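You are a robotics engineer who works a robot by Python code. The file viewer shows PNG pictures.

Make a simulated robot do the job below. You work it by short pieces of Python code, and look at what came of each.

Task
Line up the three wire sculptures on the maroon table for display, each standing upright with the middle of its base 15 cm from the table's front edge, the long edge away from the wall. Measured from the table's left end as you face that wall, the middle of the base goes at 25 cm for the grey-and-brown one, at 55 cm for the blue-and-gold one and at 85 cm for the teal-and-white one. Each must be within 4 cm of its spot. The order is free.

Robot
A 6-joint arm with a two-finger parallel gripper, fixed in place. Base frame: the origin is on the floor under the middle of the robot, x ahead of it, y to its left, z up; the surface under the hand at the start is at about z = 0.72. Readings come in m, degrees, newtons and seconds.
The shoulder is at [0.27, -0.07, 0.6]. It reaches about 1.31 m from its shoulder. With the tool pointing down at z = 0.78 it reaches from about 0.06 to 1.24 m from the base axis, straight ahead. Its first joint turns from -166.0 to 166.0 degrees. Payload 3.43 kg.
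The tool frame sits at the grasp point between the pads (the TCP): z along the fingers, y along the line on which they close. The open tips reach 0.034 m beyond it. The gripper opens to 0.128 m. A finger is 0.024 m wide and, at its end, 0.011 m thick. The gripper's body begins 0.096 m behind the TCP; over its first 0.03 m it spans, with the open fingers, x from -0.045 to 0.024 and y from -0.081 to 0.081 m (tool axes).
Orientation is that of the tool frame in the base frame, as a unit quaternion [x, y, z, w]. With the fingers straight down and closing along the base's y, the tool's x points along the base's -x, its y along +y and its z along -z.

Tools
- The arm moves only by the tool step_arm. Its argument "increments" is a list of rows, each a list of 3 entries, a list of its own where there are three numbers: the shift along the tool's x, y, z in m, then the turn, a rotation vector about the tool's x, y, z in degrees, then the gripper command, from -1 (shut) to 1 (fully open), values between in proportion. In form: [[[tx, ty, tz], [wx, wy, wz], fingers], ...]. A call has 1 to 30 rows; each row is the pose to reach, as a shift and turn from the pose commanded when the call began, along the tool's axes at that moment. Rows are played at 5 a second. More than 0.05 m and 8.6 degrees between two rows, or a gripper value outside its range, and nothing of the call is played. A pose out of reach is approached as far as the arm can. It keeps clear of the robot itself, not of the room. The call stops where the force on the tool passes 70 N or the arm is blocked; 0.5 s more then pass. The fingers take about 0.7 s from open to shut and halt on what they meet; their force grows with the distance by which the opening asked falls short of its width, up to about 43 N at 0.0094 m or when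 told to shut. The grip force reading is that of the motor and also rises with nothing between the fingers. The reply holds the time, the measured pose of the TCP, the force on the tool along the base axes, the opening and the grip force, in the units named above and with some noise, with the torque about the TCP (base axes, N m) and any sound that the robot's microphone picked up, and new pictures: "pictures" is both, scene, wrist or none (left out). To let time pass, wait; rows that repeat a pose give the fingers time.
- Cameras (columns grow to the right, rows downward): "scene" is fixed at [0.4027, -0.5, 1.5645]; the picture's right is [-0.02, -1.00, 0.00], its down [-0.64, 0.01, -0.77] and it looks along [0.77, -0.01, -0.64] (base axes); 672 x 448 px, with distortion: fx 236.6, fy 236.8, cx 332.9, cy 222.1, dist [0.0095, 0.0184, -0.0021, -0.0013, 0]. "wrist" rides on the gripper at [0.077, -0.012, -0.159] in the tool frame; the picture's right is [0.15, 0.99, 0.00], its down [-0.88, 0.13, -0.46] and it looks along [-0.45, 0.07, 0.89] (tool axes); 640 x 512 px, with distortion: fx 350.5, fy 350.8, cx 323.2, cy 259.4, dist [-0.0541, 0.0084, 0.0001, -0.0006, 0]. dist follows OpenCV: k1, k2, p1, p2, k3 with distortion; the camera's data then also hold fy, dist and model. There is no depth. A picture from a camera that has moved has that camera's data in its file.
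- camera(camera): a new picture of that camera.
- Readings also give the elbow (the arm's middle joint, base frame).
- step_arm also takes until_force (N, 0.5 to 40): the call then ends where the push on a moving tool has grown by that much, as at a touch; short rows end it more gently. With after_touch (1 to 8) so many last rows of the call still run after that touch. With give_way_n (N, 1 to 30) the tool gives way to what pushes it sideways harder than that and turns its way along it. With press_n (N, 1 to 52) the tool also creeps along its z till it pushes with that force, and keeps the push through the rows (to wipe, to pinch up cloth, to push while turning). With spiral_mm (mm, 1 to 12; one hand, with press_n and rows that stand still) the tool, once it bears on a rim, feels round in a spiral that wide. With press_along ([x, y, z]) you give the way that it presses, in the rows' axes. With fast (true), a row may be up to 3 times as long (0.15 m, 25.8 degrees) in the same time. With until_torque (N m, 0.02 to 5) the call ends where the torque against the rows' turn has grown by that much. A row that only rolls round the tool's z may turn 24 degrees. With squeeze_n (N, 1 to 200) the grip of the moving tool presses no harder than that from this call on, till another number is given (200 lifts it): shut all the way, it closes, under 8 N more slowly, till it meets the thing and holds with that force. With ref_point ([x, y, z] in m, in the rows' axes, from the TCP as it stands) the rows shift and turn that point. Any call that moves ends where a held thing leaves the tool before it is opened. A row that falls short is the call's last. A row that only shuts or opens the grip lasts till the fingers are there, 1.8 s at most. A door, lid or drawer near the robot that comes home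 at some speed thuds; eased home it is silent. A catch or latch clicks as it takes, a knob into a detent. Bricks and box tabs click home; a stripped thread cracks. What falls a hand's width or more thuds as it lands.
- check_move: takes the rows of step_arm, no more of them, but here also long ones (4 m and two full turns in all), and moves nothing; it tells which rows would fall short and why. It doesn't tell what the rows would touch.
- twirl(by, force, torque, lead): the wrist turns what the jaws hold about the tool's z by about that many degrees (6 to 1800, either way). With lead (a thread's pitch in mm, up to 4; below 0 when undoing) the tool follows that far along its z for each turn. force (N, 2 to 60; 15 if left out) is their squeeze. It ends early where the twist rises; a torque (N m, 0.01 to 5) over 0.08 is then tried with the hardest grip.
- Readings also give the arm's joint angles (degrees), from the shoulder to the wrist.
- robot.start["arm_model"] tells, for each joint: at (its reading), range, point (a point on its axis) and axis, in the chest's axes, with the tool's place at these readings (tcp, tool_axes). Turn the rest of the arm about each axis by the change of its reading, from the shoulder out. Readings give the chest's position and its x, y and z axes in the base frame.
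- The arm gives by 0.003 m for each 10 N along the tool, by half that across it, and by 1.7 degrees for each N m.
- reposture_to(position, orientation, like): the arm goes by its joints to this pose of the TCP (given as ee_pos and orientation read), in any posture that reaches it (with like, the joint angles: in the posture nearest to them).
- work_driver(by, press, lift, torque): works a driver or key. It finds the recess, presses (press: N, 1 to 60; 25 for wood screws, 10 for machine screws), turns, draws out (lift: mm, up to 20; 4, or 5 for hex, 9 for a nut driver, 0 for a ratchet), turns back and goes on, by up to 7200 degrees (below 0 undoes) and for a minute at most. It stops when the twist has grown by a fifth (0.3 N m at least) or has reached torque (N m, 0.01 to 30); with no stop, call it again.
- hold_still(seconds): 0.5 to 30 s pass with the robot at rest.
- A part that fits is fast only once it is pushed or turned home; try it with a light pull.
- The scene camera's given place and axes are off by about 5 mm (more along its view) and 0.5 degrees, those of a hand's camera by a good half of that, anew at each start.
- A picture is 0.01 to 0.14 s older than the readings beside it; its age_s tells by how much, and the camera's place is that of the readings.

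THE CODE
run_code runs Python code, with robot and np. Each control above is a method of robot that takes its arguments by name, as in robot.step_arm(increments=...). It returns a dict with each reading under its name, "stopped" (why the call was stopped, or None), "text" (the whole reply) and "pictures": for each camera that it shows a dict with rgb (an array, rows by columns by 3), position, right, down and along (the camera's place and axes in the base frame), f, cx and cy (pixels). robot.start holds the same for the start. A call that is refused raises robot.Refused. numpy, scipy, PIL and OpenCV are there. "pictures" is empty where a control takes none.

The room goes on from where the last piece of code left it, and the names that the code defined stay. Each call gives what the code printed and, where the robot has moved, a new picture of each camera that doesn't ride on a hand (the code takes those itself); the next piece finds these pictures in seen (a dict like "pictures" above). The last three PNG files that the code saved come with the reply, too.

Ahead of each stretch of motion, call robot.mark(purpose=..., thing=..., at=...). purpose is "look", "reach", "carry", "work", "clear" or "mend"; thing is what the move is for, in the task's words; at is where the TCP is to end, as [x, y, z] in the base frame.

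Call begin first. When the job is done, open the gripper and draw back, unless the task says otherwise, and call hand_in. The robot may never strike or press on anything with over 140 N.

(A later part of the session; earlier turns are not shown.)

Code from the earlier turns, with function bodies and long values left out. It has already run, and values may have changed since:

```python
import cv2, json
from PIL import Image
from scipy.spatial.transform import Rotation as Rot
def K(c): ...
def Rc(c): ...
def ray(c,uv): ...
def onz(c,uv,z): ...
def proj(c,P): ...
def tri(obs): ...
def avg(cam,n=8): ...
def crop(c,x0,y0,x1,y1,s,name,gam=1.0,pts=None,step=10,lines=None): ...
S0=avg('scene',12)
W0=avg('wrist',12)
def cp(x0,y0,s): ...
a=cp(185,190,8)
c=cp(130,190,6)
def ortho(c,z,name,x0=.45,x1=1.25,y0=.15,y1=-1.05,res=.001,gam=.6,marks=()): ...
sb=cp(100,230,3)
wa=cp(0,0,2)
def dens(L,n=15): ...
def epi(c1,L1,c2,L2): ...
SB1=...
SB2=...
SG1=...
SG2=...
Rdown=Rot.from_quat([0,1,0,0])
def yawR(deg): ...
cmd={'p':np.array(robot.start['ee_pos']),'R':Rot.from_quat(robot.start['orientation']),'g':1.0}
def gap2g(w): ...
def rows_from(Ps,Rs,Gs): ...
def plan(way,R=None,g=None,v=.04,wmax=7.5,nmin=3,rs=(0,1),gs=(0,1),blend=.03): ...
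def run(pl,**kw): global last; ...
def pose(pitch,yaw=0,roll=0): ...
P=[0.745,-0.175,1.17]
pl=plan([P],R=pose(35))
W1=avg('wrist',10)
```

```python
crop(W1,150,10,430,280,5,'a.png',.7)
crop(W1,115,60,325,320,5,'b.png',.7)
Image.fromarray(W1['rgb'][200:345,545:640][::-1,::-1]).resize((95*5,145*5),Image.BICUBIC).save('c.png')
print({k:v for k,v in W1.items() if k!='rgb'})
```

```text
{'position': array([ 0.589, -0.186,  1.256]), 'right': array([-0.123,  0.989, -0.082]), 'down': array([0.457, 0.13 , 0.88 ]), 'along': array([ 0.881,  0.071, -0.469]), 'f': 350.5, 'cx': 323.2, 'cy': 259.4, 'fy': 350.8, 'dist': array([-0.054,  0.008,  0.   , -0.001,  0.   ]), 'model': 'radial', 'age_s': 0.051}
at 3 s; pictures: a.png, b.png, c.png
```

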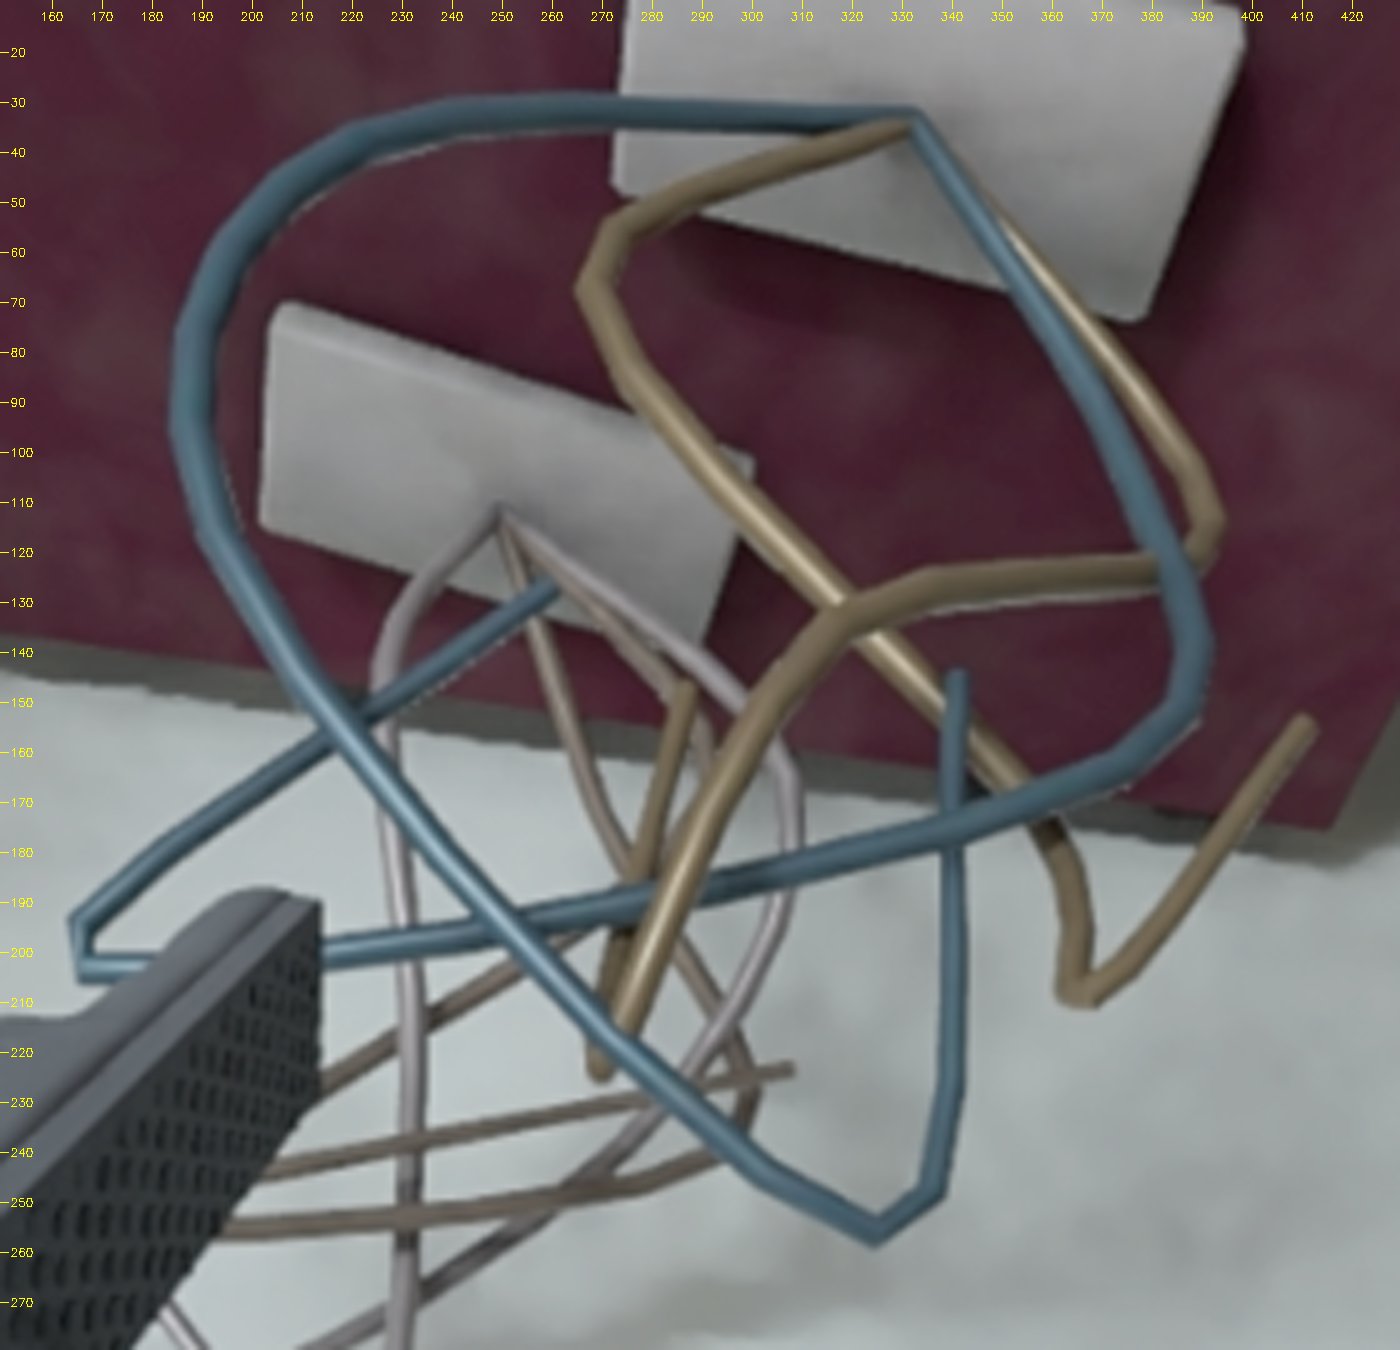

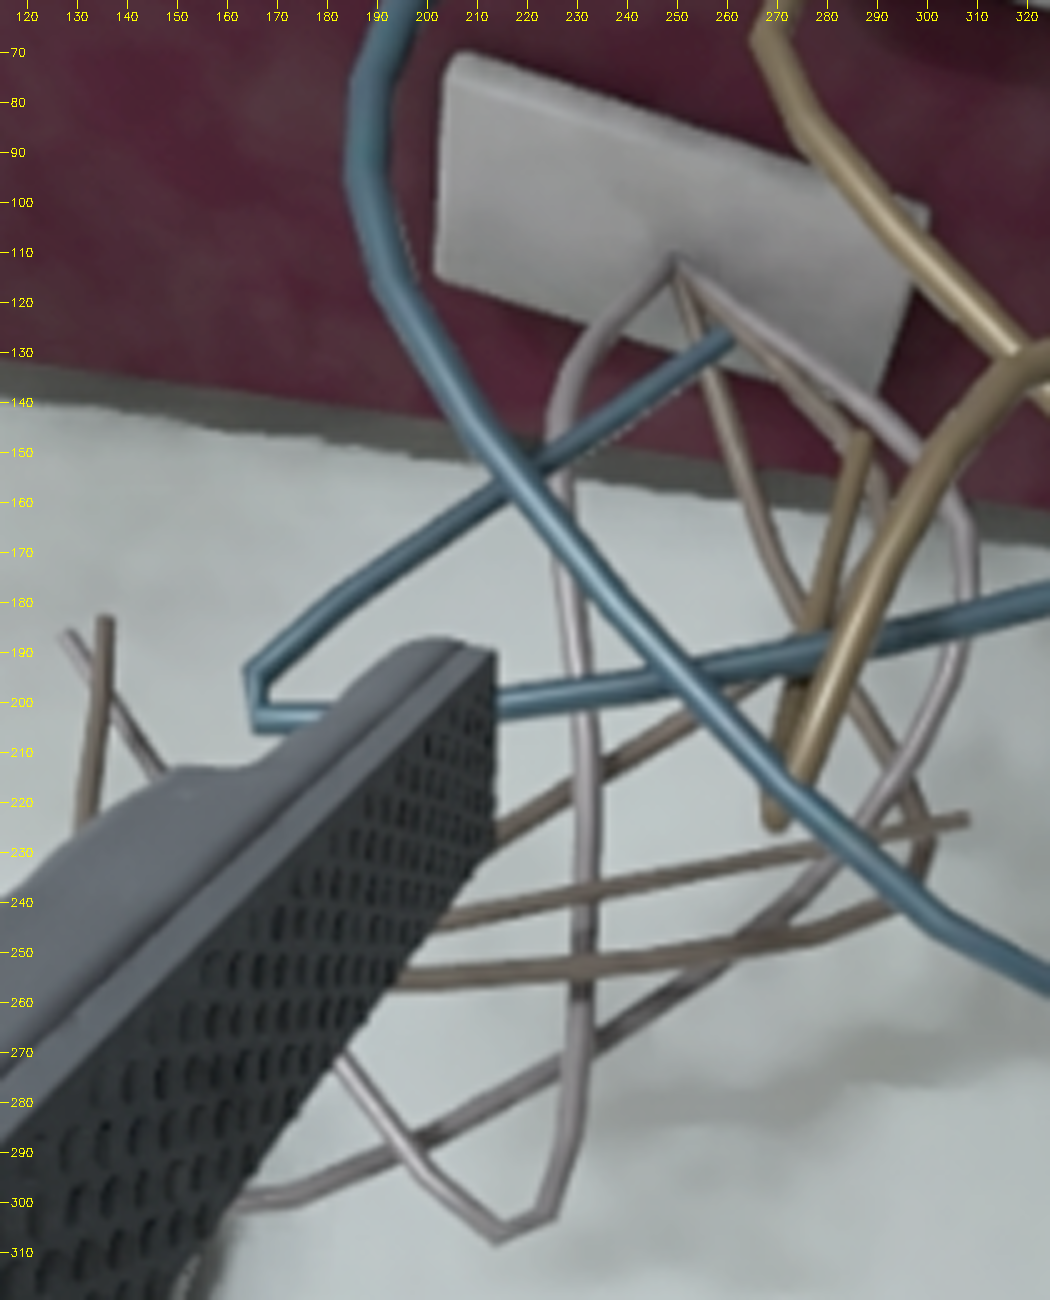

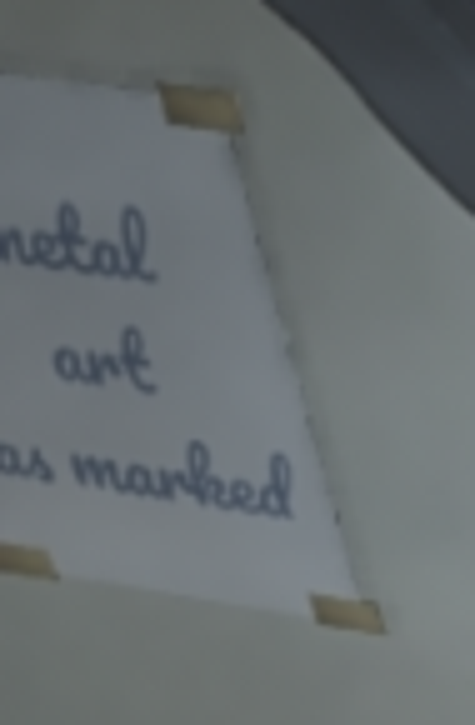

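```python
from scipy.optimize import least_squares
def resamp(L,n):
    L=np.array(L,float);s=np.r_[0,np.cumsum(np.linalg.norm(np.diff(L,axis=0),axis=1))]
    t=np.linspace(0,s[-1],n);return np.c_[[np.interp(t,s,L[:,k]) for k in range(L.shape[1])]].T
def pdist(p,L):
    A=L[:-1];D=L[1:]-A
    t=np.clip(((p[:,None]-A)*D).sum(2)/np.maximum((D*D).sum(1),1e-12),0,1)
    return np.linalg.norm(p[:,None]-A-t[...,None]*D,axis=2).min(1)
def recon(c1,L1,c2,L2,ctr,n=70,sm=150):
    A=resamp(L1,n);B=resamp(L2,500);d1=ray(c1,A);d2=ray(c2,B);Bv=c2['position']-c1['position']
    N=np.cross(Bv,d1);N/=np.linalg.norm(N,axis=1,keepdims=True);E=(N@d2.T*237)**2
    dd=d1@d2.T;T=((d1@Bv)[:,None]-dd*(d2@Bv)[None])/(1-dd**2)
    P=c1['position']+d1[:,None]*T[...,None]
    E=E+(np.maximum(np.linalg.norm(P[...,:2]-ctr,axis=2)-.14,0)*100)**2
    C=E[0]+np.arange(500)**2*.05;bp=[]
    tri_mask=np.where(np.arange(500)[:,None]<=np.arange(500)[None],0,1e9)
    for i in range(1,n):
        M=C[:,None]+tri_mask+((T[i-1][:,None]-T[i][None])*60)**2
        bp.append(M.argmin(0));C=M.min(0)+E[i]
    j=(C+np.arange(500)[::-1]**2*.05).argmin();J=[j]
    for b_ in bp[::-1]: j=b_[j];J.append(j)
    J=J[::-1];t0=T[np.arange(n),J]
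    def f(t):
        Q=c1['position']+d1*t[:,None];uv=proj(c2,Q)
        e=[pdist(uv[i:i+1],B[max(0,J[i]-25):J[i]+26])[0] for i in range(n)]
        return np.r_[e,sm*np.diff(t,2),uv[0]-B[0],uv[-1]-B[-1]]
    s=least_squares(f,t0,max_nfev=40);print('rms',np.sqrt(np.mean(s.fun[:n]**2)).round(2))
    return c1['position']+d1*s.x[:,None]
w1=cp(150,10,5)
WB1=[w1(*p) for p in [(912,122),(750,118),(580,110),(450,117),(360,140),(285,190),(228,255),(197,335),(192,420),(215,535),(280,640),(340,735),(430,848),(510,930),(620,1050),(765,1175),(875,1232),(935,1190),(950,1090),(954,900),(955,675)]]
WB2=[w1(*p) for p in [(912,122),(1000,255),(1100,415),(1170,560),(1192,650),(1180,715),(1120,772),(960,825),(780,873),(510,922),(330,952),(85,968),(80,920),(165,848),(360,720),(555,587)]]
WG1=[w1(*p) for p in [(912,128),(760,170),(620,230),(595,290),(635,385),(720,490),(840,615),(1000,775),(1065,860),(1078,930),(1070,990),(1090,995),(1135,960),(1230,830),(1308,720)]]
WG2=[w1(*p) for p in [(912,128),(1020,240),(1190,465),(1210,520),(1190,565),(1100,573),(930,587),(845,618),(775,700),(700,840),(650,970),(603,1072),(600,1050),(620,950),(650,850),(688,685)]]
blue={n:recon(W1,wl,S0,sl,[.877,-.18]) for n,wl,sl in [('B1',WB1,SB1),('B2',WB2,SB2),('G1',WG1,SG1),('G2',WG2,SG2)]}
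def plot3(ws,ctr,name,extra=()):
    im=np.full((900,1800,3),255,np.uint8);cols=[(0,0,255),(0,170,220),(200,150,0),(220,60,0),(0,160,0),(150,0,150)];s=2000
    V=[lambda P:np.c_[300-(P[:,1]-ctr[1])*s,450-(P[:,0]-ctr[0])*s],lambda P:np.c_[900-(P[:,1]-ctr[1])*s,880-(P[:,2]-.73)*s],lambda P:np.c_[1500+(P[:,0]-ctr[0])*s,880-(P[:,2]-.73)*s]]
    for z in np.arange(.75,1.17,.05): cv2.line(im,(600,int(880-(z-.73)*s)),(1800,int(880-(z-.73)*s)),(220,220,220));cv2.putText(im,'%.2f'%z,(1180,int(880-(z-.73)*s)),0,.5,(0,0,0))
    for X in range(0,1800,100): cv2.line(im,(X,0),(X,900),(120,120,120) if X%600==300 else (225,225,225))
    for Y in range(50,900,100): cv2.line(im,(0,Y),(600,Y),(120,120,120) if Y==450 else (225,225,225))
    for i,(n,P) in enumerate(ws.items()):
        cv2.putText(im,n,(10+60*i,20),0,.7,cols[i],2)
        for v in V: cv2.polylines(im,[v(P).astype(np.int32)],False,cols[i],5,cv2.LINE_AA)
    for P in extra:
        for v in V: cv2.polylines(im,[v(np.array(P)).astype(np.int32)],False,(0,0,0),1,cv2.LINE_AA)
    Image.fromarray(im).save(name)
plot3(blue,[.877,-.18],'a.png')
print(blue['G2'][35:]);print(blue['B1'][30:60:2]);print(blue['B2'][20:50:2])
```

```text
rms 0.5
rms 0.97
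rms 0.35
rms 0.52
[[ 0.821 -0.185  1.007]
 [ 0.832 -0.187  1.001]
 [ 0.841 -0.19   0.998]
 [ 0.846 -0.193  0.999]
 [ 0.849 -0.195  1.003]
 [ 0.85  -0.197  1.008]
 [ 0.852 -0.199  1.013]
 [ 0.853 -0.201  1.018]
 [ 0.855 -0.202  1.023]
 [ 0.856 -0.204  1.028]
 [ 0.859 -0.205  1.032]
 [ 0.861 -0.207  1.037]
 [ 0.864 -0.208  1.041]
 [ 0.866 -0.209  1.046]
 [ 0.868 -0.21   1.05 ]
 [ 0.87  -0.211  1.055]
 [ 0.872 -0.213  1.06 ]
 [ 0.875 -0.214  1.063]
 [ 0.881 -0.216  1.065]
 [ 0.89  -0.219  1.063]
 [ 0.893 -0.22   1.055]
 [ 0.894 -0.22   1.048]
 [ 0.894 -0.22   1.041]
 [ 0.894 -0.22   1.035]
 [ 0.895 -0.22   1.027]
 [ 0.895 -0.219  1.02 ]
 [ 0.896 -0.219  1.012]
 [ 0.897 -0.218  1.004]
 [ 0.897 -0.218  0.997]
 [ 0.898 -0.218  0.989]
 [ 0.897 -0.217  0.981]
 [ 0.897 -0.217  0.973]
 [ 0.897 -0.217  0.965]
 [ 0.897 -0.216  0.957]
 [ 0.896 -0.216  0.95 ]]
[[ 0.863 -0.301  0.982]
 [ 0.866 -0.29   0.996]
 [ 0.869 -0.279  1.008]
 [ 0.872 -0.267  1.019]
 [ 0.877 -0.256  1.028]
 [ 0.881 -0.244  1.036]
 [ 0.885 -0.232  1.045]
 [ 0.888 -0.221  1.055]
 [ 0.893 -0.208  1.062]
 [ 0.898 -0.196  1.069]
 [ 0.903 -0.183  1.076]
 [ 0.909 -0.168  1.078]
 [ 0.908 -0.155  1.078]
 [ 0.895 -0.148  1.071]
 [ 0.892 -0.148  1.055]]
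[[ 0.87  -0.111  0.971]
 [ 0.858 -0.126  0.997]
 [ 0.841 -0.143  1.022]
 [ 0.825 -0.158  1.045]
 [ 0.809 -0.17   1.065]
 [ 0.802 -0.181  1.076]
 [ 0.823 -0.192  1.064]
 [ 0.877 -0.207  1.026]
 [ 0.938 -0.228  0.984]
 [ 0.983 -0.251  0.956]
 [ 1.    -0.273  0.952]
 [ 0.989 -0.288  0.967]
 [ 0.965 -0.299  0.991]
 [ 0.941 -0.307  1.012]
 [ 0.921 -0.315  1.03 ]]
at 3 s; pictures: a.png
```

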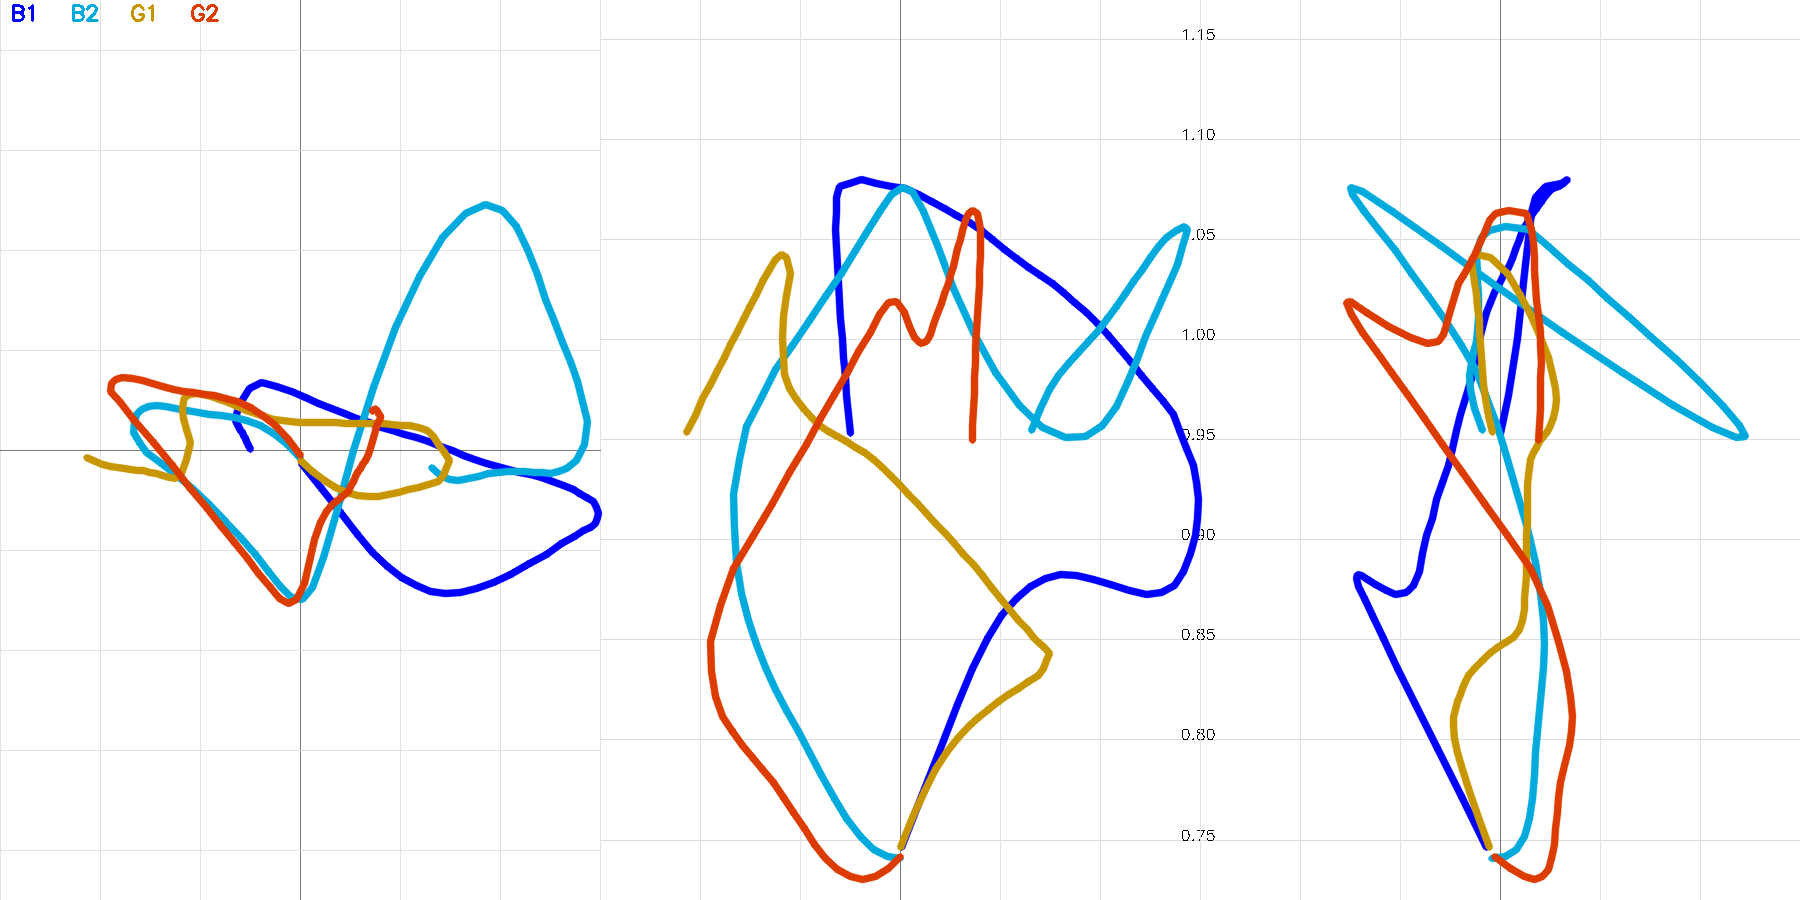

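```python
w1b=cp(115,60,5)
cams={'S':S0,'W0':W0,'W1':W1}
PTS={'bctr':{'S':a(483,960),'W0':c(832,388),'W1':w1(912,122)},
'bFL':{'S':a(265,1043),'W0':c(1148,305),'W1':w1(1246,40)},
'bFR':{'S':a(645,1063),'W0':c(558,185)},
'bBR':{'S':a(690,886),'W0':c(530,460),'W1':w1(610,190)},
'bBL':{'S':a(340,868),'W0':c(1085,572),'W1':w1(1145,325)},
'gctr':{'S':a(803,672),'W0':c(397,785),'W1':w1(500,512)},
'gFL':{'S':a(622,718),'W0':c(688,735),'W1':w1(755,478)},
'gBR':{'S':a(982,632),'W0':c(122,802),'W1':w1(258,525)},
'gFR':{'S':a(942,770),'W1':w1(270,322)},
'B1e':{'S':SB1[-1],'W0':c(812,890),'W1':WB1[-1]},
'B2e':{'S':SB2[-1],'W0':c(350,803),'W1':WB2[-1]},
'G1e':{'S':SG1[-1],'W0':c(1215,930),'W1':WG1[-1]},
'G2e':{'S':SG2[-1],'W1':WG2[-1]},
'B1a':{'S':a(205,383),'W1':w1(875,1232)},'B1b':{'S':a(183,410),'W1':w1(935,1190)},
'B2a':{'S':a(682,450),'W1':w1(85,968)},'B2b':{'S':a(695,470),'W1':w1(80,920)},
'ge1':{'S':a(465,370),'W1':w1b(968,820)},'ge2':{'S':a(1010,422),'W1':w1b(106,617)},'ge3':{'S':a(1042,408),'W1':w1b(65,632)},
'ga':{'S':a(645,95),'W1':w1b(500,1236)},'gb':{'S':a(625,112),'W1':w1b(548,1212)},
'tc':{'S':sb(52,645),'W0':wa(897,109)}}
def adj(c0,x):
    c2=dict(c0);M=Rot.from_rotvec(x[:3]).apply(Rot.from_matrix(Rc(c0).T).as_matrix().T);c2['right'],c2['down'],c2['along']=M;c2['position']=c0['position']+x[3:];return c2
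def BA(cams,PTS):
    names=list(PTS);P0=np.array([tri([(cams[k],uv) for k,uv in PTS[n].items()])[0] for n in names]);ck=list(cams)
    def mk(x):
        out={}
        for i,k in enumerate(ck):
            d=x[6+6*i:12+6*i].copy()
            if k!='S': M=Rc(cams[k]).T;d+=np.r_[M@x[:3],M@x[3:6]]
            out[k]=adj(cams[k],d)
        return out
    m=6+6*len(ck)
    sig=np.r_[[.004]*3,[.002]*3,np.concatenate([[.007]*3+[.005]*3 if k=='S' else [.0015]*3+[.0007]*3 for k in ck])]
    def f(x):
        C=mk(x);P=x[m:].reshape(-1,3);e=[x[:m]/sig]
        for k in ck:
            idx=[i for i,n in enumerate(names) if k in PTS[n]]
            if idx: e.append(((proj(C[k],P[idx])-np.array([PTS[names[i]][k] for i in idx]))/.5).ravel())
        return np.concatenate(e)
    s=least_squares(f,np.r_[np.zeros(m),P0.ravel()],loss='soft_l1',x_scale=.003)
    print(s.x[:m].reshape(-1,6)*1000,'rms px',np.sqrt(np.mean(s.fun[m:]**2))*.5)
    return mk(s.x),dict(zip(names,s.x[m:].reshape(-1,3))),s.x[:m]
C,PP,xb=BA(cams,PTS)
for k,v in PP.items(): print(k,v)
def fitcurve(P0,views,n=30,sm=250,plane=None,wp=6):
    P0=resamp(P0,n)
    def f(x):
        P=x.reshape(-1,3);e=[]
        for c_,L,full in views:
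            uv=proj(c_,P);L=np.array(L)
            e.append(pdist(resamp(L,max(4,2*len(L))),uv))
            if full: e+= [pdist(uv,L),uv[0]-L[0],uv[-1]-L[-1]]
        D=np.diff(P,2,axis=0);nrm=plane[1]
        e.append(sm*2*(D@nrm));e.append(60*D.ravel());e.append(wp*((P-plane[0])@nrm))
        return np.concatenate(e)
    s=least_squares(f,P0.ravel(),x_scale=.003,max_nfev=60)
    P=s.x.reshape(-1,3);print([np.sqrt(np.mean(pdist(resamp(L,40),proj(c_,P))**2)).round(2) for c_,L,_ in views]);return P
def onplane(c_,L,plane):
    d=ray(c_,L);t=((plane[0]-c_['position'])@plane[1])/(d@plane[1]);return c_['position']+d*t[:,None]
W0L={'B1':[(832,388),(600,380),(400,373)],'B2':[(832,388),(920,510),(1010,640),(1075,780),(1095,860),(1075,920),(1020,955)],'G1':[(832,388),(600,440),(495,480),(462,530),(500,615),(580,715),(700,840),(790,920)],'G2':[(832,388),(1000,560),(1120,695),(1140,750),(1100,785),(900,790),(760,795),(660,825),(560,900)]}
pln=(PP['bctr'],np.array([1,0,0.]))
for n,wl,sl in [('B1',WB1,SB1),('B2',WB2,SB2),('G1',WG1,SG1),('G2',WG2,SG2)]:
    blue[n]=fitcurve(onplane(C['W1'],wl,pln),[(C['W1'],wl,1),(C['S'],sl,1),(C['W0'],[c(*p) for p in W0L[n]],0)],plane=pln)
plot3(blue,PP['bctr'][:2],'a.png');print(blue['B1'][14:]);print(blue['G2'][16:])
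```

```text
[[-0.499 -0.257 -2.539  0.158  0.741  6.805]
 [ 2.916  4.296 -9.514 -0.211 -2.66  -2.722]
 [ 0.007  0.642  0.226 -0.271  0.174 -0.384]
 [-0.15  -0.769 -0.073  0.276 -0.125  0.458]] rms px 0.2434379019246456
bctr [ 0.883 -0.181  0.733]
bFL [ 0.844 -0.093  0.734]
bFR [ 0.836 -0.264  0.724]
bBR [ 0.923 -0.27   0.727]
bBL [ 0.933 -0.099  0.735]
gctr [ 1.047 -0.309  0.735]
gFL [ 1.018 -0.217  0.73 ]
gBR [ 1.075 -0.403  0.728]
gFR [ 0.992 -0.387  0.721]
B1e [ 0.889 -0.154  0.947]
B2e [ 0.879 -0.247  0.949]
G1e [ 0.886 -0.071  0.946]
G2e [ 0.907 -0.216  0.944]
B1a [ 0.908 -0.159  1.085]
B1b [ 0.907 -0.148  1.074]
B2a [ 0.901 -0.326  1.052]
B2b [ 0.899 -0.329  1.042]
ge1 [ 1.061 -0.177  0.948]
ge2 [ 1.022 -0.435  0.944]
ge3 [ 1.03  -0.449  0.946]
ga [ 1.063 -0.29   1.101]
gb [ 1.065 -0.279  1.092]
tc [0.537 0.043 0.722]
[np.float64(0.18), np.float64(0.18), np.float64(0.17)]
[np.float64(0.36), np.float64(0.39), np.float64(0.29)]
[np.float64(0.6), np.float64(0.36), np.float64(0.7)]
[np.float64(0.29), np.float64(0.35), np.float64(0.56)]
[[ 0.866 -0.296  0.989]
 [ 0.871 -0.278  1.01 ]
 [ 0.877 -0.26   1.027]
 [ 0.883 -0.242  1.04 ]
 [ 0.889 -0.226  1.052]
 [ 0.894 -0.211  1.062]
 [ 0.899 -0.197  1.07 ]
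 [ 0.903 -0.183  1.078]
 [ 0.905 -0.17   1.082]
 [ 0.907 -0.159  1.085]
 [ 0.906 -0.148  1.074]
 [ 0.904 -0.147  1.057]
 [ 0.901 -0.148  1.036]
 [ 0.897 -0.149  1.009]
 [ 0.893 -0.152  0.979]
 [ 0.888 -0.155  0.947]]
[[ 0.863 -0.182  0.963]
 [ 0.861 -0.188  0.978]
 [ 0.862 -0.194  0.99 ]
 [ 0.865 -0.197  1.   ]
 [ 0.87  -0.202  1.012]
 [ 0.876 -0.206  1.024]
 [ 0.882 -0.209  1.038]
 [ 0.888 -0.213  1.052]
 [ 0.893 -0.219  1.061]
 [ 0.898 -0.218  1.061]
 [ 0.901 -0.218  1.058]
 [ 0.904 -0.22   1.037]
 [ 0.907 -0.218  0.996]
 [ 0.908 -0.216  0.943]]
at 3 s; pictures: a.png
```

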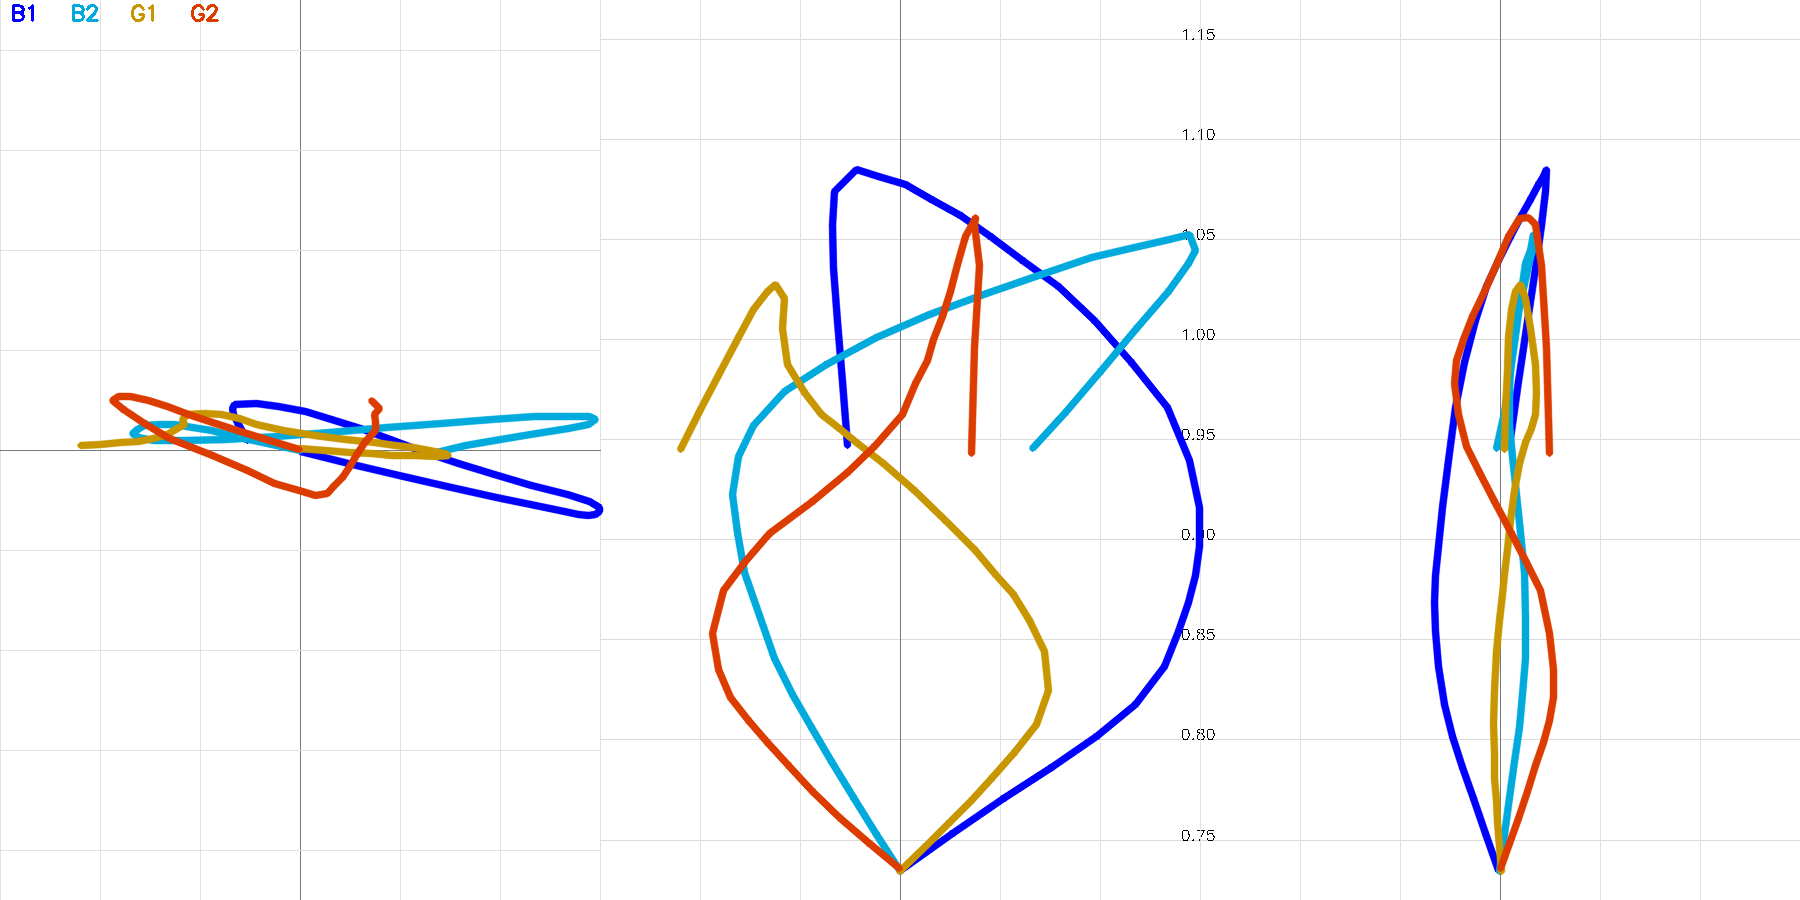

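```python
def T_of(r): return np.array(r['ee_pos']),Rot.from_quat(r['orientation'])
p1,R1=T_of(last)
tips=np.array([[sx*.012,sy*.064,.034] for sy in(-1,1) for sx in (1,-1)]+[[sx*.012,sy*.064,-.03] for sy in(-1,1) for sx in (1,-1)])
print(proj(W1,p1+R1.apply(tips)));print(proj(C['W1'],p1+R1.apply(tips)))
crop(W1,130,170,530,380,4,'a.png',.7,pts=proj(W1,p1+R1.apply(tips)))
def boxd(Q,lo,hi): return np.linalg.norm(np.maximum(np.maximum(np.array(lo)-Q,Q-np.array(hi)),0),axis=1)
def clear(p,R,gap,pts):
    Q=R.inv().apply(pts-p);h=gap/2
    f=min(min(boxd(Q*[1,s,1],[-.012,h,0],[.012,h+.013,.034]).min(),boxd(Q*[1,s,1],[-.014,h,-.096],[.014,h+.022,0]).min()) for s in(1,-1))
    body=boxd(Q,[-.045,-.105,-.18],[.035,.105,-.096]).min()
    cam=boxd(Q,[.03,-.05,-.2],[.115,.035,-.135]).min()
    wr=boxd(Q,[-.06,-.07,-.31],[.06,.07,-.18]).min()
    return np.array([f,body,cam,wr])-.0035
def cloud(ws): return np.vstack([resamp(P,250) for P in ws.values()])
def frame(z,y):
    y=np.array(y,float);y/=np.linalg.norm(y);z=np.array(z,float);z=z-y*(z@y);z/=np.linalg.norm(z)
    return Rot.from_matrix(np.c_[np.cross(y,z),y,z])
Q=blue['B1'][20:27];n=np.linalg.svd(Q-Q.mean(0))[2][2];n*=np.sign(n[0]);print('normal',n)
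Rb=frame([0,0,-1],n);print(Rb.as_matrix())
gb=np.array([0.9065,-0.156,1.081]);pre=gb-Rb.apply([0,0,.06])
pl=plan([[0.84,-0.165,1.165],pre],R=Rb,g=gap2g(.06),blend=.06)
print(robot.check_move(increments=rows_from(*pl))['text'])
for p,R,g in zip(*pl): print(p,clear(p,R,.06,cloud(blue)))
print(clear(gb,Rb,.06,cloud(blue)))
```

```text
[[214.016 193.943]
 [213.572 232.761]
 [432.97  225.186]
 [421.969 260.98 ]
 [169.969 239.554]
 [172.727 289.712]
 [474.385 280.061]
 [456.546 324.795]]
[[210.578 188.622]
 [210.211 228.977]
 [437.049 221.725]
 [425.403 258.813]
 [162.636 234.453]
 [165.952 287.253]
 [481.744 277.998]
 [462.488 324.789]]
normal [ 0.98  -0.136 -0.143]
[[ 0.137  0.98  -0.142]
 [ 0.991 -0.136  0.02 ]
 [ 0.    -0.143 -0.99 ]]
would fall short: row 16, 17, 18, 19, 20, 21, 22 (row 16: joint 5 at its end (1 is at the shoulder); short by 0.01 m and 6.0 degrees; no clear posture reaches the last pose from here; it does with the tool turned by [18.0, -24.0, -3.0] degrees about the base axes)
[ 0.746 -0.175  1.17 ] [0.143 0.257 0.314 0.339]
[ 0.749 -0.175  1.17 ] [0.139 0.254 0.31  0.336]
[ 0.754 -0.174  1.17 ] [0.134 0.249 0.305 0.331]
[ 0.76  -0.173  1.169] [0.127 0.242 0.299 0.325]
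[ 0.768 -0.173  1.169] [0.118 0.235 0.29  0.317]
[ 0.777 -0.172  1.168] [0.108 0.226 0.281 0.309]
[ 0.786 -0.171  1.168] [0.098 0.217 0.27  0.301]
[ 0.797 -0.17   1.167] [0.086 0.208 0.26  0.292]
[ 0.808 -0.168  1.166] [0.075 0.199 0.249 0.283]
[ 0.82  -0.167  1.164] [0.065 0.191 0.238 0.275]
[ 0.831 -0.166  1.163] [0.055 0.183 0.228 0.267]
[ 0.843 -0.165  1.16 ] [0.046 0.176 0.219 0.26 ]
[ 0.854 -0.164  1.158] [0.04  0.17  0.212 0.254]
[ 0.865 -0.162  1.155] [0.034 0.164 0.206 0.248]
[ 0.875 -0.161  1.153] [0.03  0.16  0.201 0.244]
[ 0.885 -0.16   1.15 ] [0.027 0.157 0.198 0.241]
[ 0.893 -0.159  1.147] [0.027 0.154 0.195 0.238]
[ 0.901 -0.159  1.145] [0.028 0.152 0.193 0.236]
[ 0.907 -0.158  1.143] [0.03  0.15  0.192 0.234]
[ 0.911 -0.158  1.142] [0.032 0.149 0.191 0.233]
[ 0.914 -0.157  1.141] [0.033 0.149 0.19  0.233]
[ 0.915 -0.157  1.14 ] [0.034 0.148 0.19  0.232]
[0.026 0.088 0.132 0.172]
at 3 s; pictures: scene, a.png
```

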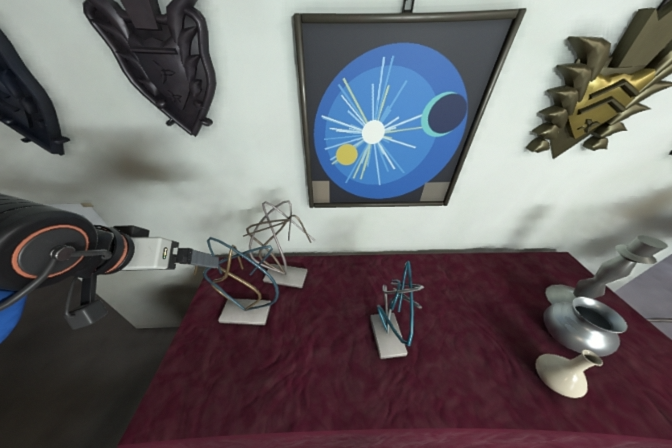

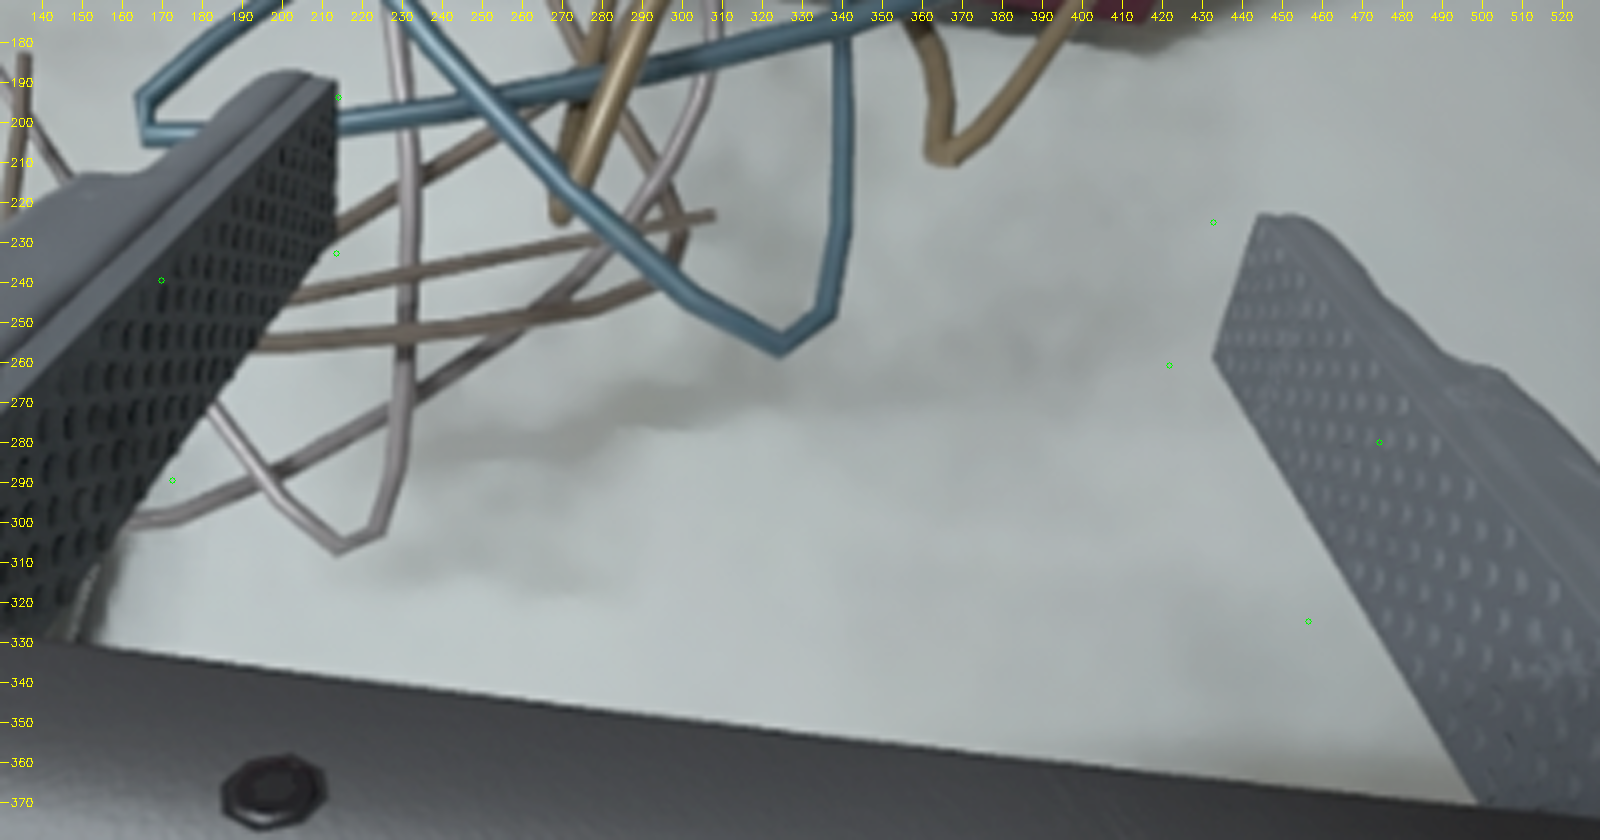

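```python
tipuv=np.array([[213.5,190],[213.5,229.5],[444.3,223.3],[432.7,259]])
tipP=p1+R1.apply(tips[:4]); tipY=np.array([R1.apply([0,s,0]) for s in(-1,-1,1,1)])
def BA(cams,PTS):
    names=list(PTS);P0=np.array([tri([(cams[k],uv) for k,uv in PTS[n].items()])[0] for n in names]);ck=list(cams)
    def mk(x):
        out={}
        for i,k in enumerate(ck):
            d=x[6+6*i:12+6*i].copy()
            if k!='S': M=Rc(cams[k]).T;d+=np.r_[M@x[:3],M@x[3:6]]
            out[k]=adj(cams[k],d)
        return out
    m=6+6*len(ck)
    sig=np.r_[[.005]*3,.003,.003,.006,np.concatenate([[.008]*3+[.006]*3 if k=='S' else [.0015]*3+[.0007]*3 for k in ck])]
    def f(x):
        C=mk(x);P=x[m+1:].reshape(-1,3);e=[x[:m]/sig,[x[m]/.001]]
        M=Rc(W1).T;e.append(((proj(adj(W1,np.r_[M@x[:3],M@x[3:6]]),tipP+tipY*x[m])-tipuv)/1.).ravel())
        for k in ck:
            idx=[i for i,n in enumerate(names) if k in PTS[n]]
            if idx: e.append(((proj(C[k],P[idx])-np.array([PTS[names[i]][k] for i in idx]))/.5).ravel())
        return np.concatenate(e)
    s=least_squares(f,np.r_[np.zeros(m+1),P0.ravel()],x_scale=.003)
    print(s.x[:m].reshape(-1,6)*1000,s.x[m],'tip res',s.fun[m+1:m+9],'rms px',np.sqrt(np.mean(s.fun[m+9:]**2))*.5)
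    return mk(s.x),dict(zip(names,s.x[m+1:].reshape(-1,3))),s.x[:m]
C,PP,xb=BA(cams,PTS)
print({k:v.round(3).tolist() for k,v in PP.items()})
pln=(PP['bctr'],np.array([1,0,0.]))
for n,wl,sl in [('B1',WB1,SB1),('B2',WB2,SB2),('G1',WG1,SG1),('G2',WG2,SG2)]:
    blue[n]=fitcurve(blue[n],[(C['W1'],wl,1),(C['S'],sl,1),(C['W0'],[c(*p) for p in W0L[n]],0)],plane=pln)
def search(ws,ctr,pitches,yaws,gap=.04,depth=.018,fw=.4,top=12,zmin=.88):
    cl=cloud(ws);wts=np.repeat([np.linalg.norm(np.diff(P,axis=0),axis=1).sum() for P in ws.values()],250)
    com=fw*(cl*wts[:,None]).sum(0)/wts.sum()+(1-fw)*ctr;print('com',com)
    out=[]
    for wi,(n,P) in enumerate(ws.items()):
        D=resamp(P,250);ds=np.linalg.norm(D[1]-D[0]);k=max(1,int(.012/ds))
        for i in range(2*k,250-2*k,3):
            q=D[i]
            if q[2]<zmin or np.linalg.norm((q-com)[:2])>.06: continue
            t=D[i+k]-D[i-k];t/=np.linalg.norm(t);best=None
            oth=np.delete(cl,np.arange(wi*250+max(0,i-3*k),wi*250+min(250,i+3*k)),0)
            for pi in pitches:
                for ya in yaws:
                    z=pose(pi,ya).apply([0,0,1]);y=np.cross(t,z)
                    if np.linalg.norm(y)<.7: continue
                    y*=np.sign(y[1]);R=frame(z,y);p=q-z*(.034-depth)
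                    c1=min(clear(p-z*b_,R,gap,cl).min() for b_ in(0,.03,.06));c2=min(clear(p,R,g_,oth).min() for g_ in(.007,.025))
                    sc=min(c1,c2)-1e-5*abs(ya)
                    if best is None or sc>best[0]: best=(sc,pi,ya,R.apply([0,1,0]))
            if best is None: continue
            tau=np.cross(com-q,[0,0,-1]);y=best[3]
            u=np.linalg.norm([tau@t/.29,tau@y/.8,tau@np.cross(t,y)/1.])*10
            if best[0]>.006: out.append((u,n,q,t,best))
    out.sort(key=lambda o:o[0])
    for o in out[:top]: print('%.2f'%o[0],o[1],o[2],'t',o[3],'clr %.3f'%o[4][0],o[4][1:])
search(blue,PP['bctr'],[50,60,70,80],[-30,-15,0,15],top=25)
```

```text
[[ -1.477  -1.685  -2.13   -2.788   0.552   8.127]
 [  3.726   4.692 -11.621   2.044  -4.601  -4.237]
 [  0.136   0.268   0.188  -0.166   0.181  -0.237]
 [ -0.35   -0.405   0.076   0.138  -0.118   0.294]] 0.0007629518718311956 tip res [ 0.323 -0.787 -0.166  0.312  0.004 -0.519 -0.432  1.028] rms px 0.23260546304757562
{'bctr': [0.884, -0.184, 0.735], 'bFL': [0.845, -0.097, 0.736], 'bFR': [0.836, -0.267, 0.725], 'bBR': [0.924, -0.273, 0.729], 'bBL': [0.933, -0.103, 0.736], 'gctr': [1.047, -0.312, 0.736], 'gFL': [1.019, -0.221, 0.73], 'gBR': [1.075, -0.406, 0.729], 'gFR': [0.992, -0.39, 0.723], 'B1e': [0.889, -0.158, 0.947], 'B2e': [0.88, -0.25, 0.949], 'G1e': [0.887, -0.075, 0.946], 'G2e': [0.909, -0.22, 0.944], 'B1a': [0.91, -0.162, 1.084], 'B1b': [0.909, -0.151, 1.073], 'B2a': [0.902, -0.329, 1.052], 'B2b': [0.9, -0.332, 1.042], 'ge1': [1.063, -0.181, 0.947], 'ge2': [1.023, -0.438, 0.945], 'ge3': [1.031, -0.452, 0.946], 'ga': [1.064, -0.293, 1.101], 'gb': [1.066, -0.282, 1.092], 'tc': [0.539, 0.039, 0.725]}
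[np.float64(0.15), np.float64(0.18), np.float64(0.22)]
[np.float64(0.37), np.float64(0.41), np.float64(0.3)]
[np.float64(0.64), np.float64(0.36), np.float64(0.62)]
[np.float64(0.23), np.float64(0.35), np.float64(0.54)]
com [ 0.886 -0.19   0.811]
0.24 G1 [ 0.89  -0.207  0.909] t [0.092 0.712 0.696] clr 0.009 (80, -30, array([ 0.238,  0.663, -0.71 ]))
0.27 G1 [ 0.89  -0.211  0.905] t [0.089 0.704 0.705] clr 0.014 (80, -30, array([ 0.244,  0.67 , -0.7  ]))
0.29 G1 [ 0.889 -0.214  0.901] t [0.086 0.696 0.713] clr 0.015 (80, -15, array([ 0.063,  0.711, -0.701]))
0.32 G1 [ 0.889 -0.218  0.897] t [0.083 0.688 0.721] clr 0.014 (80, -15, array([ 0.066,  0.718, -0.693]))
0.36 G1 [ 0.889 -0.222  0.893] t [0.084 0.678 0.73 ] clr 0.014 (80, -15, array([ 0.07 ,  0.727, -0.683]))
0.39 G1 [ 0.888 -0.226  0.889] t [0.085 0.669 0.738] clr 0.015 (80, -15, array([ 0.074,  0.735, -0.674]))
0.42 G2 [ 0.864 -0.198  0.991] t [ 0.204 -0.359  0.911] clr 0.007 (80, 15, array([-0.17 ,  0.903,  0.394]))
0.42 G1 [ 0.888 -0.23   0.885] t [0.086 0.66  0.747] clr 0.016 (80, 0, array([-0.115,  0.751, -0.65 ]))
0.44 G2 [ 0.863 -0.196  0.985] t [ 0.143 -0.41   0.901] clr 0.008 (80, 15, array([-0.16 ,  0.889,  0.43 ]))
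0.46 G2 [ 0.862 -0.193  0.98 ] t [ 0.081 -0.458  0.885] clr 0.008 (80, 15, array([-0.149,  0.872,  0.465]))
0.46 G1 [ 0.887 -0.233  0.881] t [0.089 0.64  0.763] clr 0.016 (80, 0, array([-0.111,  0.768, -0.631]))
0.47 B1 [ 0.904 -0.151  1.042] t [-0.146 -0.037 -0.989] clr 0.009 (50, -30, array([ 0.426,  0.9  , -0.096]))
0.48 B1 [ 0.905 -0.15   1.05 ] t [-0.138 -0.012 -0.99 ] clr 0.012 (60, -30, array([ 0.461,  0.884, -0.075]))
0.48 B1 [ 0.906 -0.15   1.058] t [-0.124  0.024 -0.992] clr 0.007 (50, -30, array([ 0.472,  0.881, -0.037]))
0.49 G2 [ 0.862 -0.19   0.974] t [ 0.029 -0.505  0.863] clr 0.009 (80, 15, array([-0.137,  0.853,  0.504]))
0.53 B1 [ 0.901 -0.198  1.07 ] t [0.267 0.839 0.475] clr 0.009 (60, 0, array([-0.419,  0.545, -0.726]))
0.53 G2 [ 0.861 -0.186  0.968] t [-0.026 -0.551  0.834] clr 0.009 (80, 15, array([-0.123,  0.83 ,  0.544]))
0.54 B1 [ 0.903 -0.191  1.074] t [0.241 0.864 0.442] clr 0.013 (50, -15, array([-0.487,  0.501, -0.715]))
0.57 G2 [ 0.862 -0.182  0.963] t [-0.119 -0.598  0.792] clr 0.008 (80, 15, array([-0.107,  0.801,  0.589]))
0.58 B1 [ 0.905 -0.185  1.078] t [0.217 0.902 0.374] clr 0.009 (50, -30, array([-0.487,  0.432, -0.759]))
0.61 G2 [ 0.863 -0.178  0.958] t [-0.188 -0.617  0.764] clr 0.008 (80, 15, array([-0.099,  0.786,  0.61 ]))
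0.78 G2 [ 0.878 -0.147  0.927] t [-0.318 -0.734  0.6  ] clr 0.006 (70, 15, array([0.142, 0.589, 0.796]))
0.80 G2 [ 0.88  -0.143  0.923] t [-0.307 -0.744  0.593] clr 0.007 (70, 0, array([0.292, 0.519, 0.803]))
at 3 s; pictures: none, as the robot has not moved
```

```python
qb=np.array([0.9045,-0.1505,1.044]);tb=np.array([-0.146,-0.035,-0.989])
z=pose(60,-10).apply([0,0,1]);y=np.cross(tb,z);y*=np.sign(y[1]);Rb=frame(z,y);print(Rb.as_matrix())
gb=qb-z*.010;pre=gb-z*.06
print([clear(gb-z*d,Rb,.04,cloud(blue)) for d in(0,.02,.04,.06)])
pl=plan([pre],R=Rb,g=gap2g(.04))
print(robot.check_move(increments=rows_from(*pl))['text'],np.min([clear(p,R,.08,cloud(blue)) for p,R,g in zip(*pl)],0))
robot.mark(purpose='reach',thing='blue-and-gold wire sculpture',at=gb.tolist())
r=run(pl)
W2=avg('wrist',10)
def corr(c0): M=Rc(c0).T;return adj(c0,np.r_[M@xb[:3],M@xb[3:6]])
crop(W2,0,0,640,400,2,'a.png',.7,step=20,lines=[proj(corr(W2),P[P[:,2]>.85]) for P in blue.values()],pts=proj(corr(W2),[qb]))
```

```text
[[-0.503  0.142  0.853]
 [ 0.023  0.988 -0.15 ]
 [-0.864 -0.056 -0.5  ]]
[array([0.006, 0.087, 0.137, 0.171]), array([0.006, 0.107, 0.157, 0.191]), array([0.013, 0.127, 0.177, 0.211]), array([0.027, 0.147, 0.197, 0.231])]
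every row is in reach [0.025 0.147 0.197 0.231]
6 rows; stopped: None
time_s: 4.3
ee_pos: [0.843, -0.1403, 1.0797]
orientation: [0.048, 0.864, -0.058, 0.498]
contact_force: [-0.5, 0.2, -0.2]
moment: [-0.02, -0.04, 0.04]
finger_gap: 0.0402
gripper_force: 0.1
joint angles: [5.0, -17.3, 0.0, 107.0, -8.6, 30.4, 6.4]
elbow: [0.1442, -0.0579, 1.1602]
joints allow a turn about the tool's z of: [160.0, -180.0]
at 4 s; pictures: scene, a.png
```

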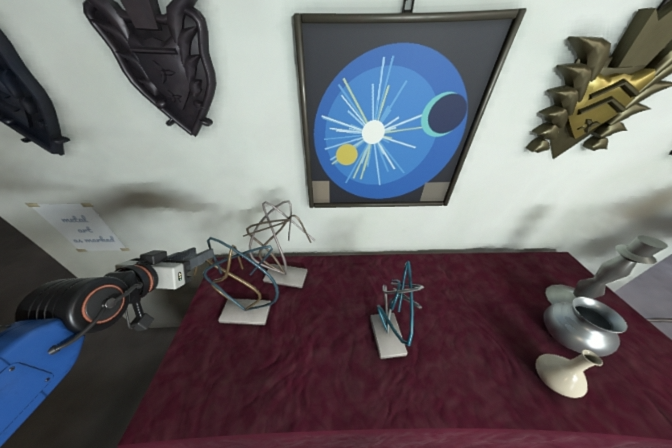

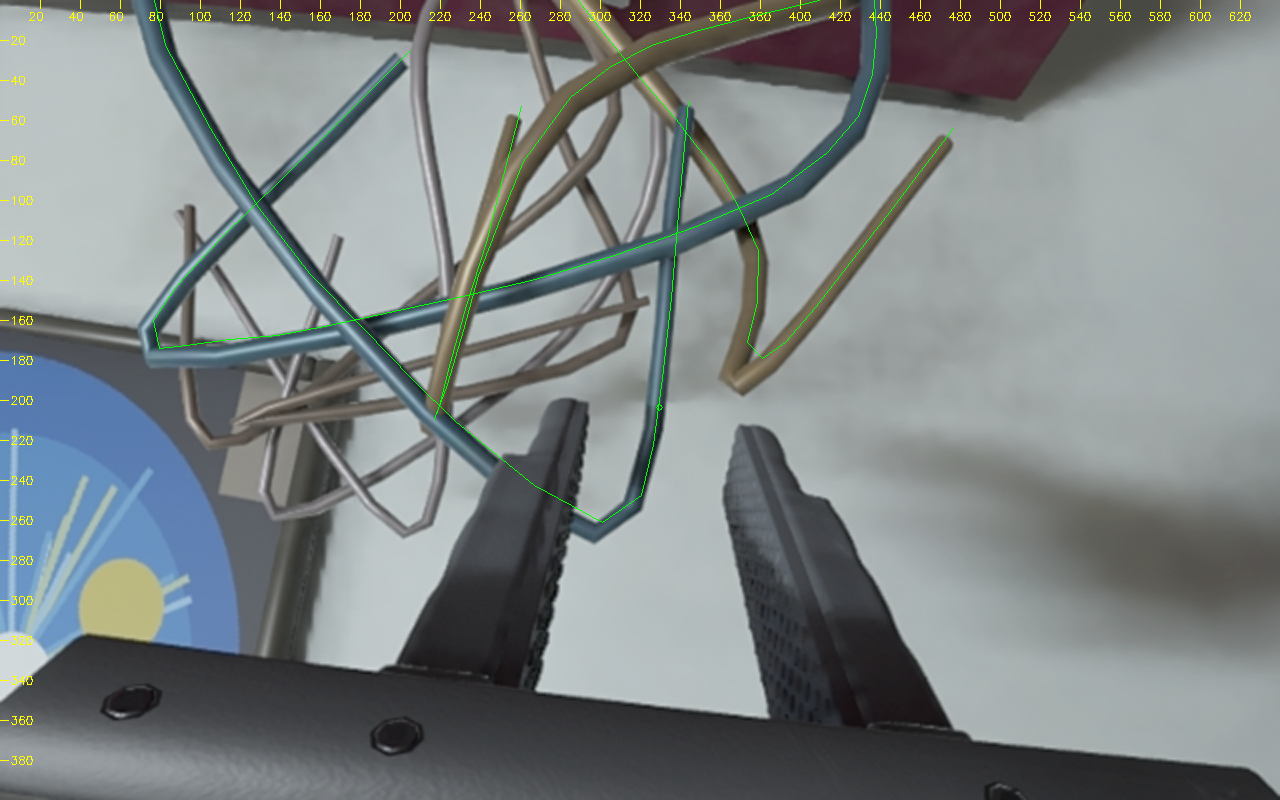

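```python
r2=last
crop(W2,60,0,350,290,5,'a.png',.75)
crop(W2,270,0,500,220,5,'b.png',.75)
```

```text
at 4 s; pictures: a.png, b.png
```

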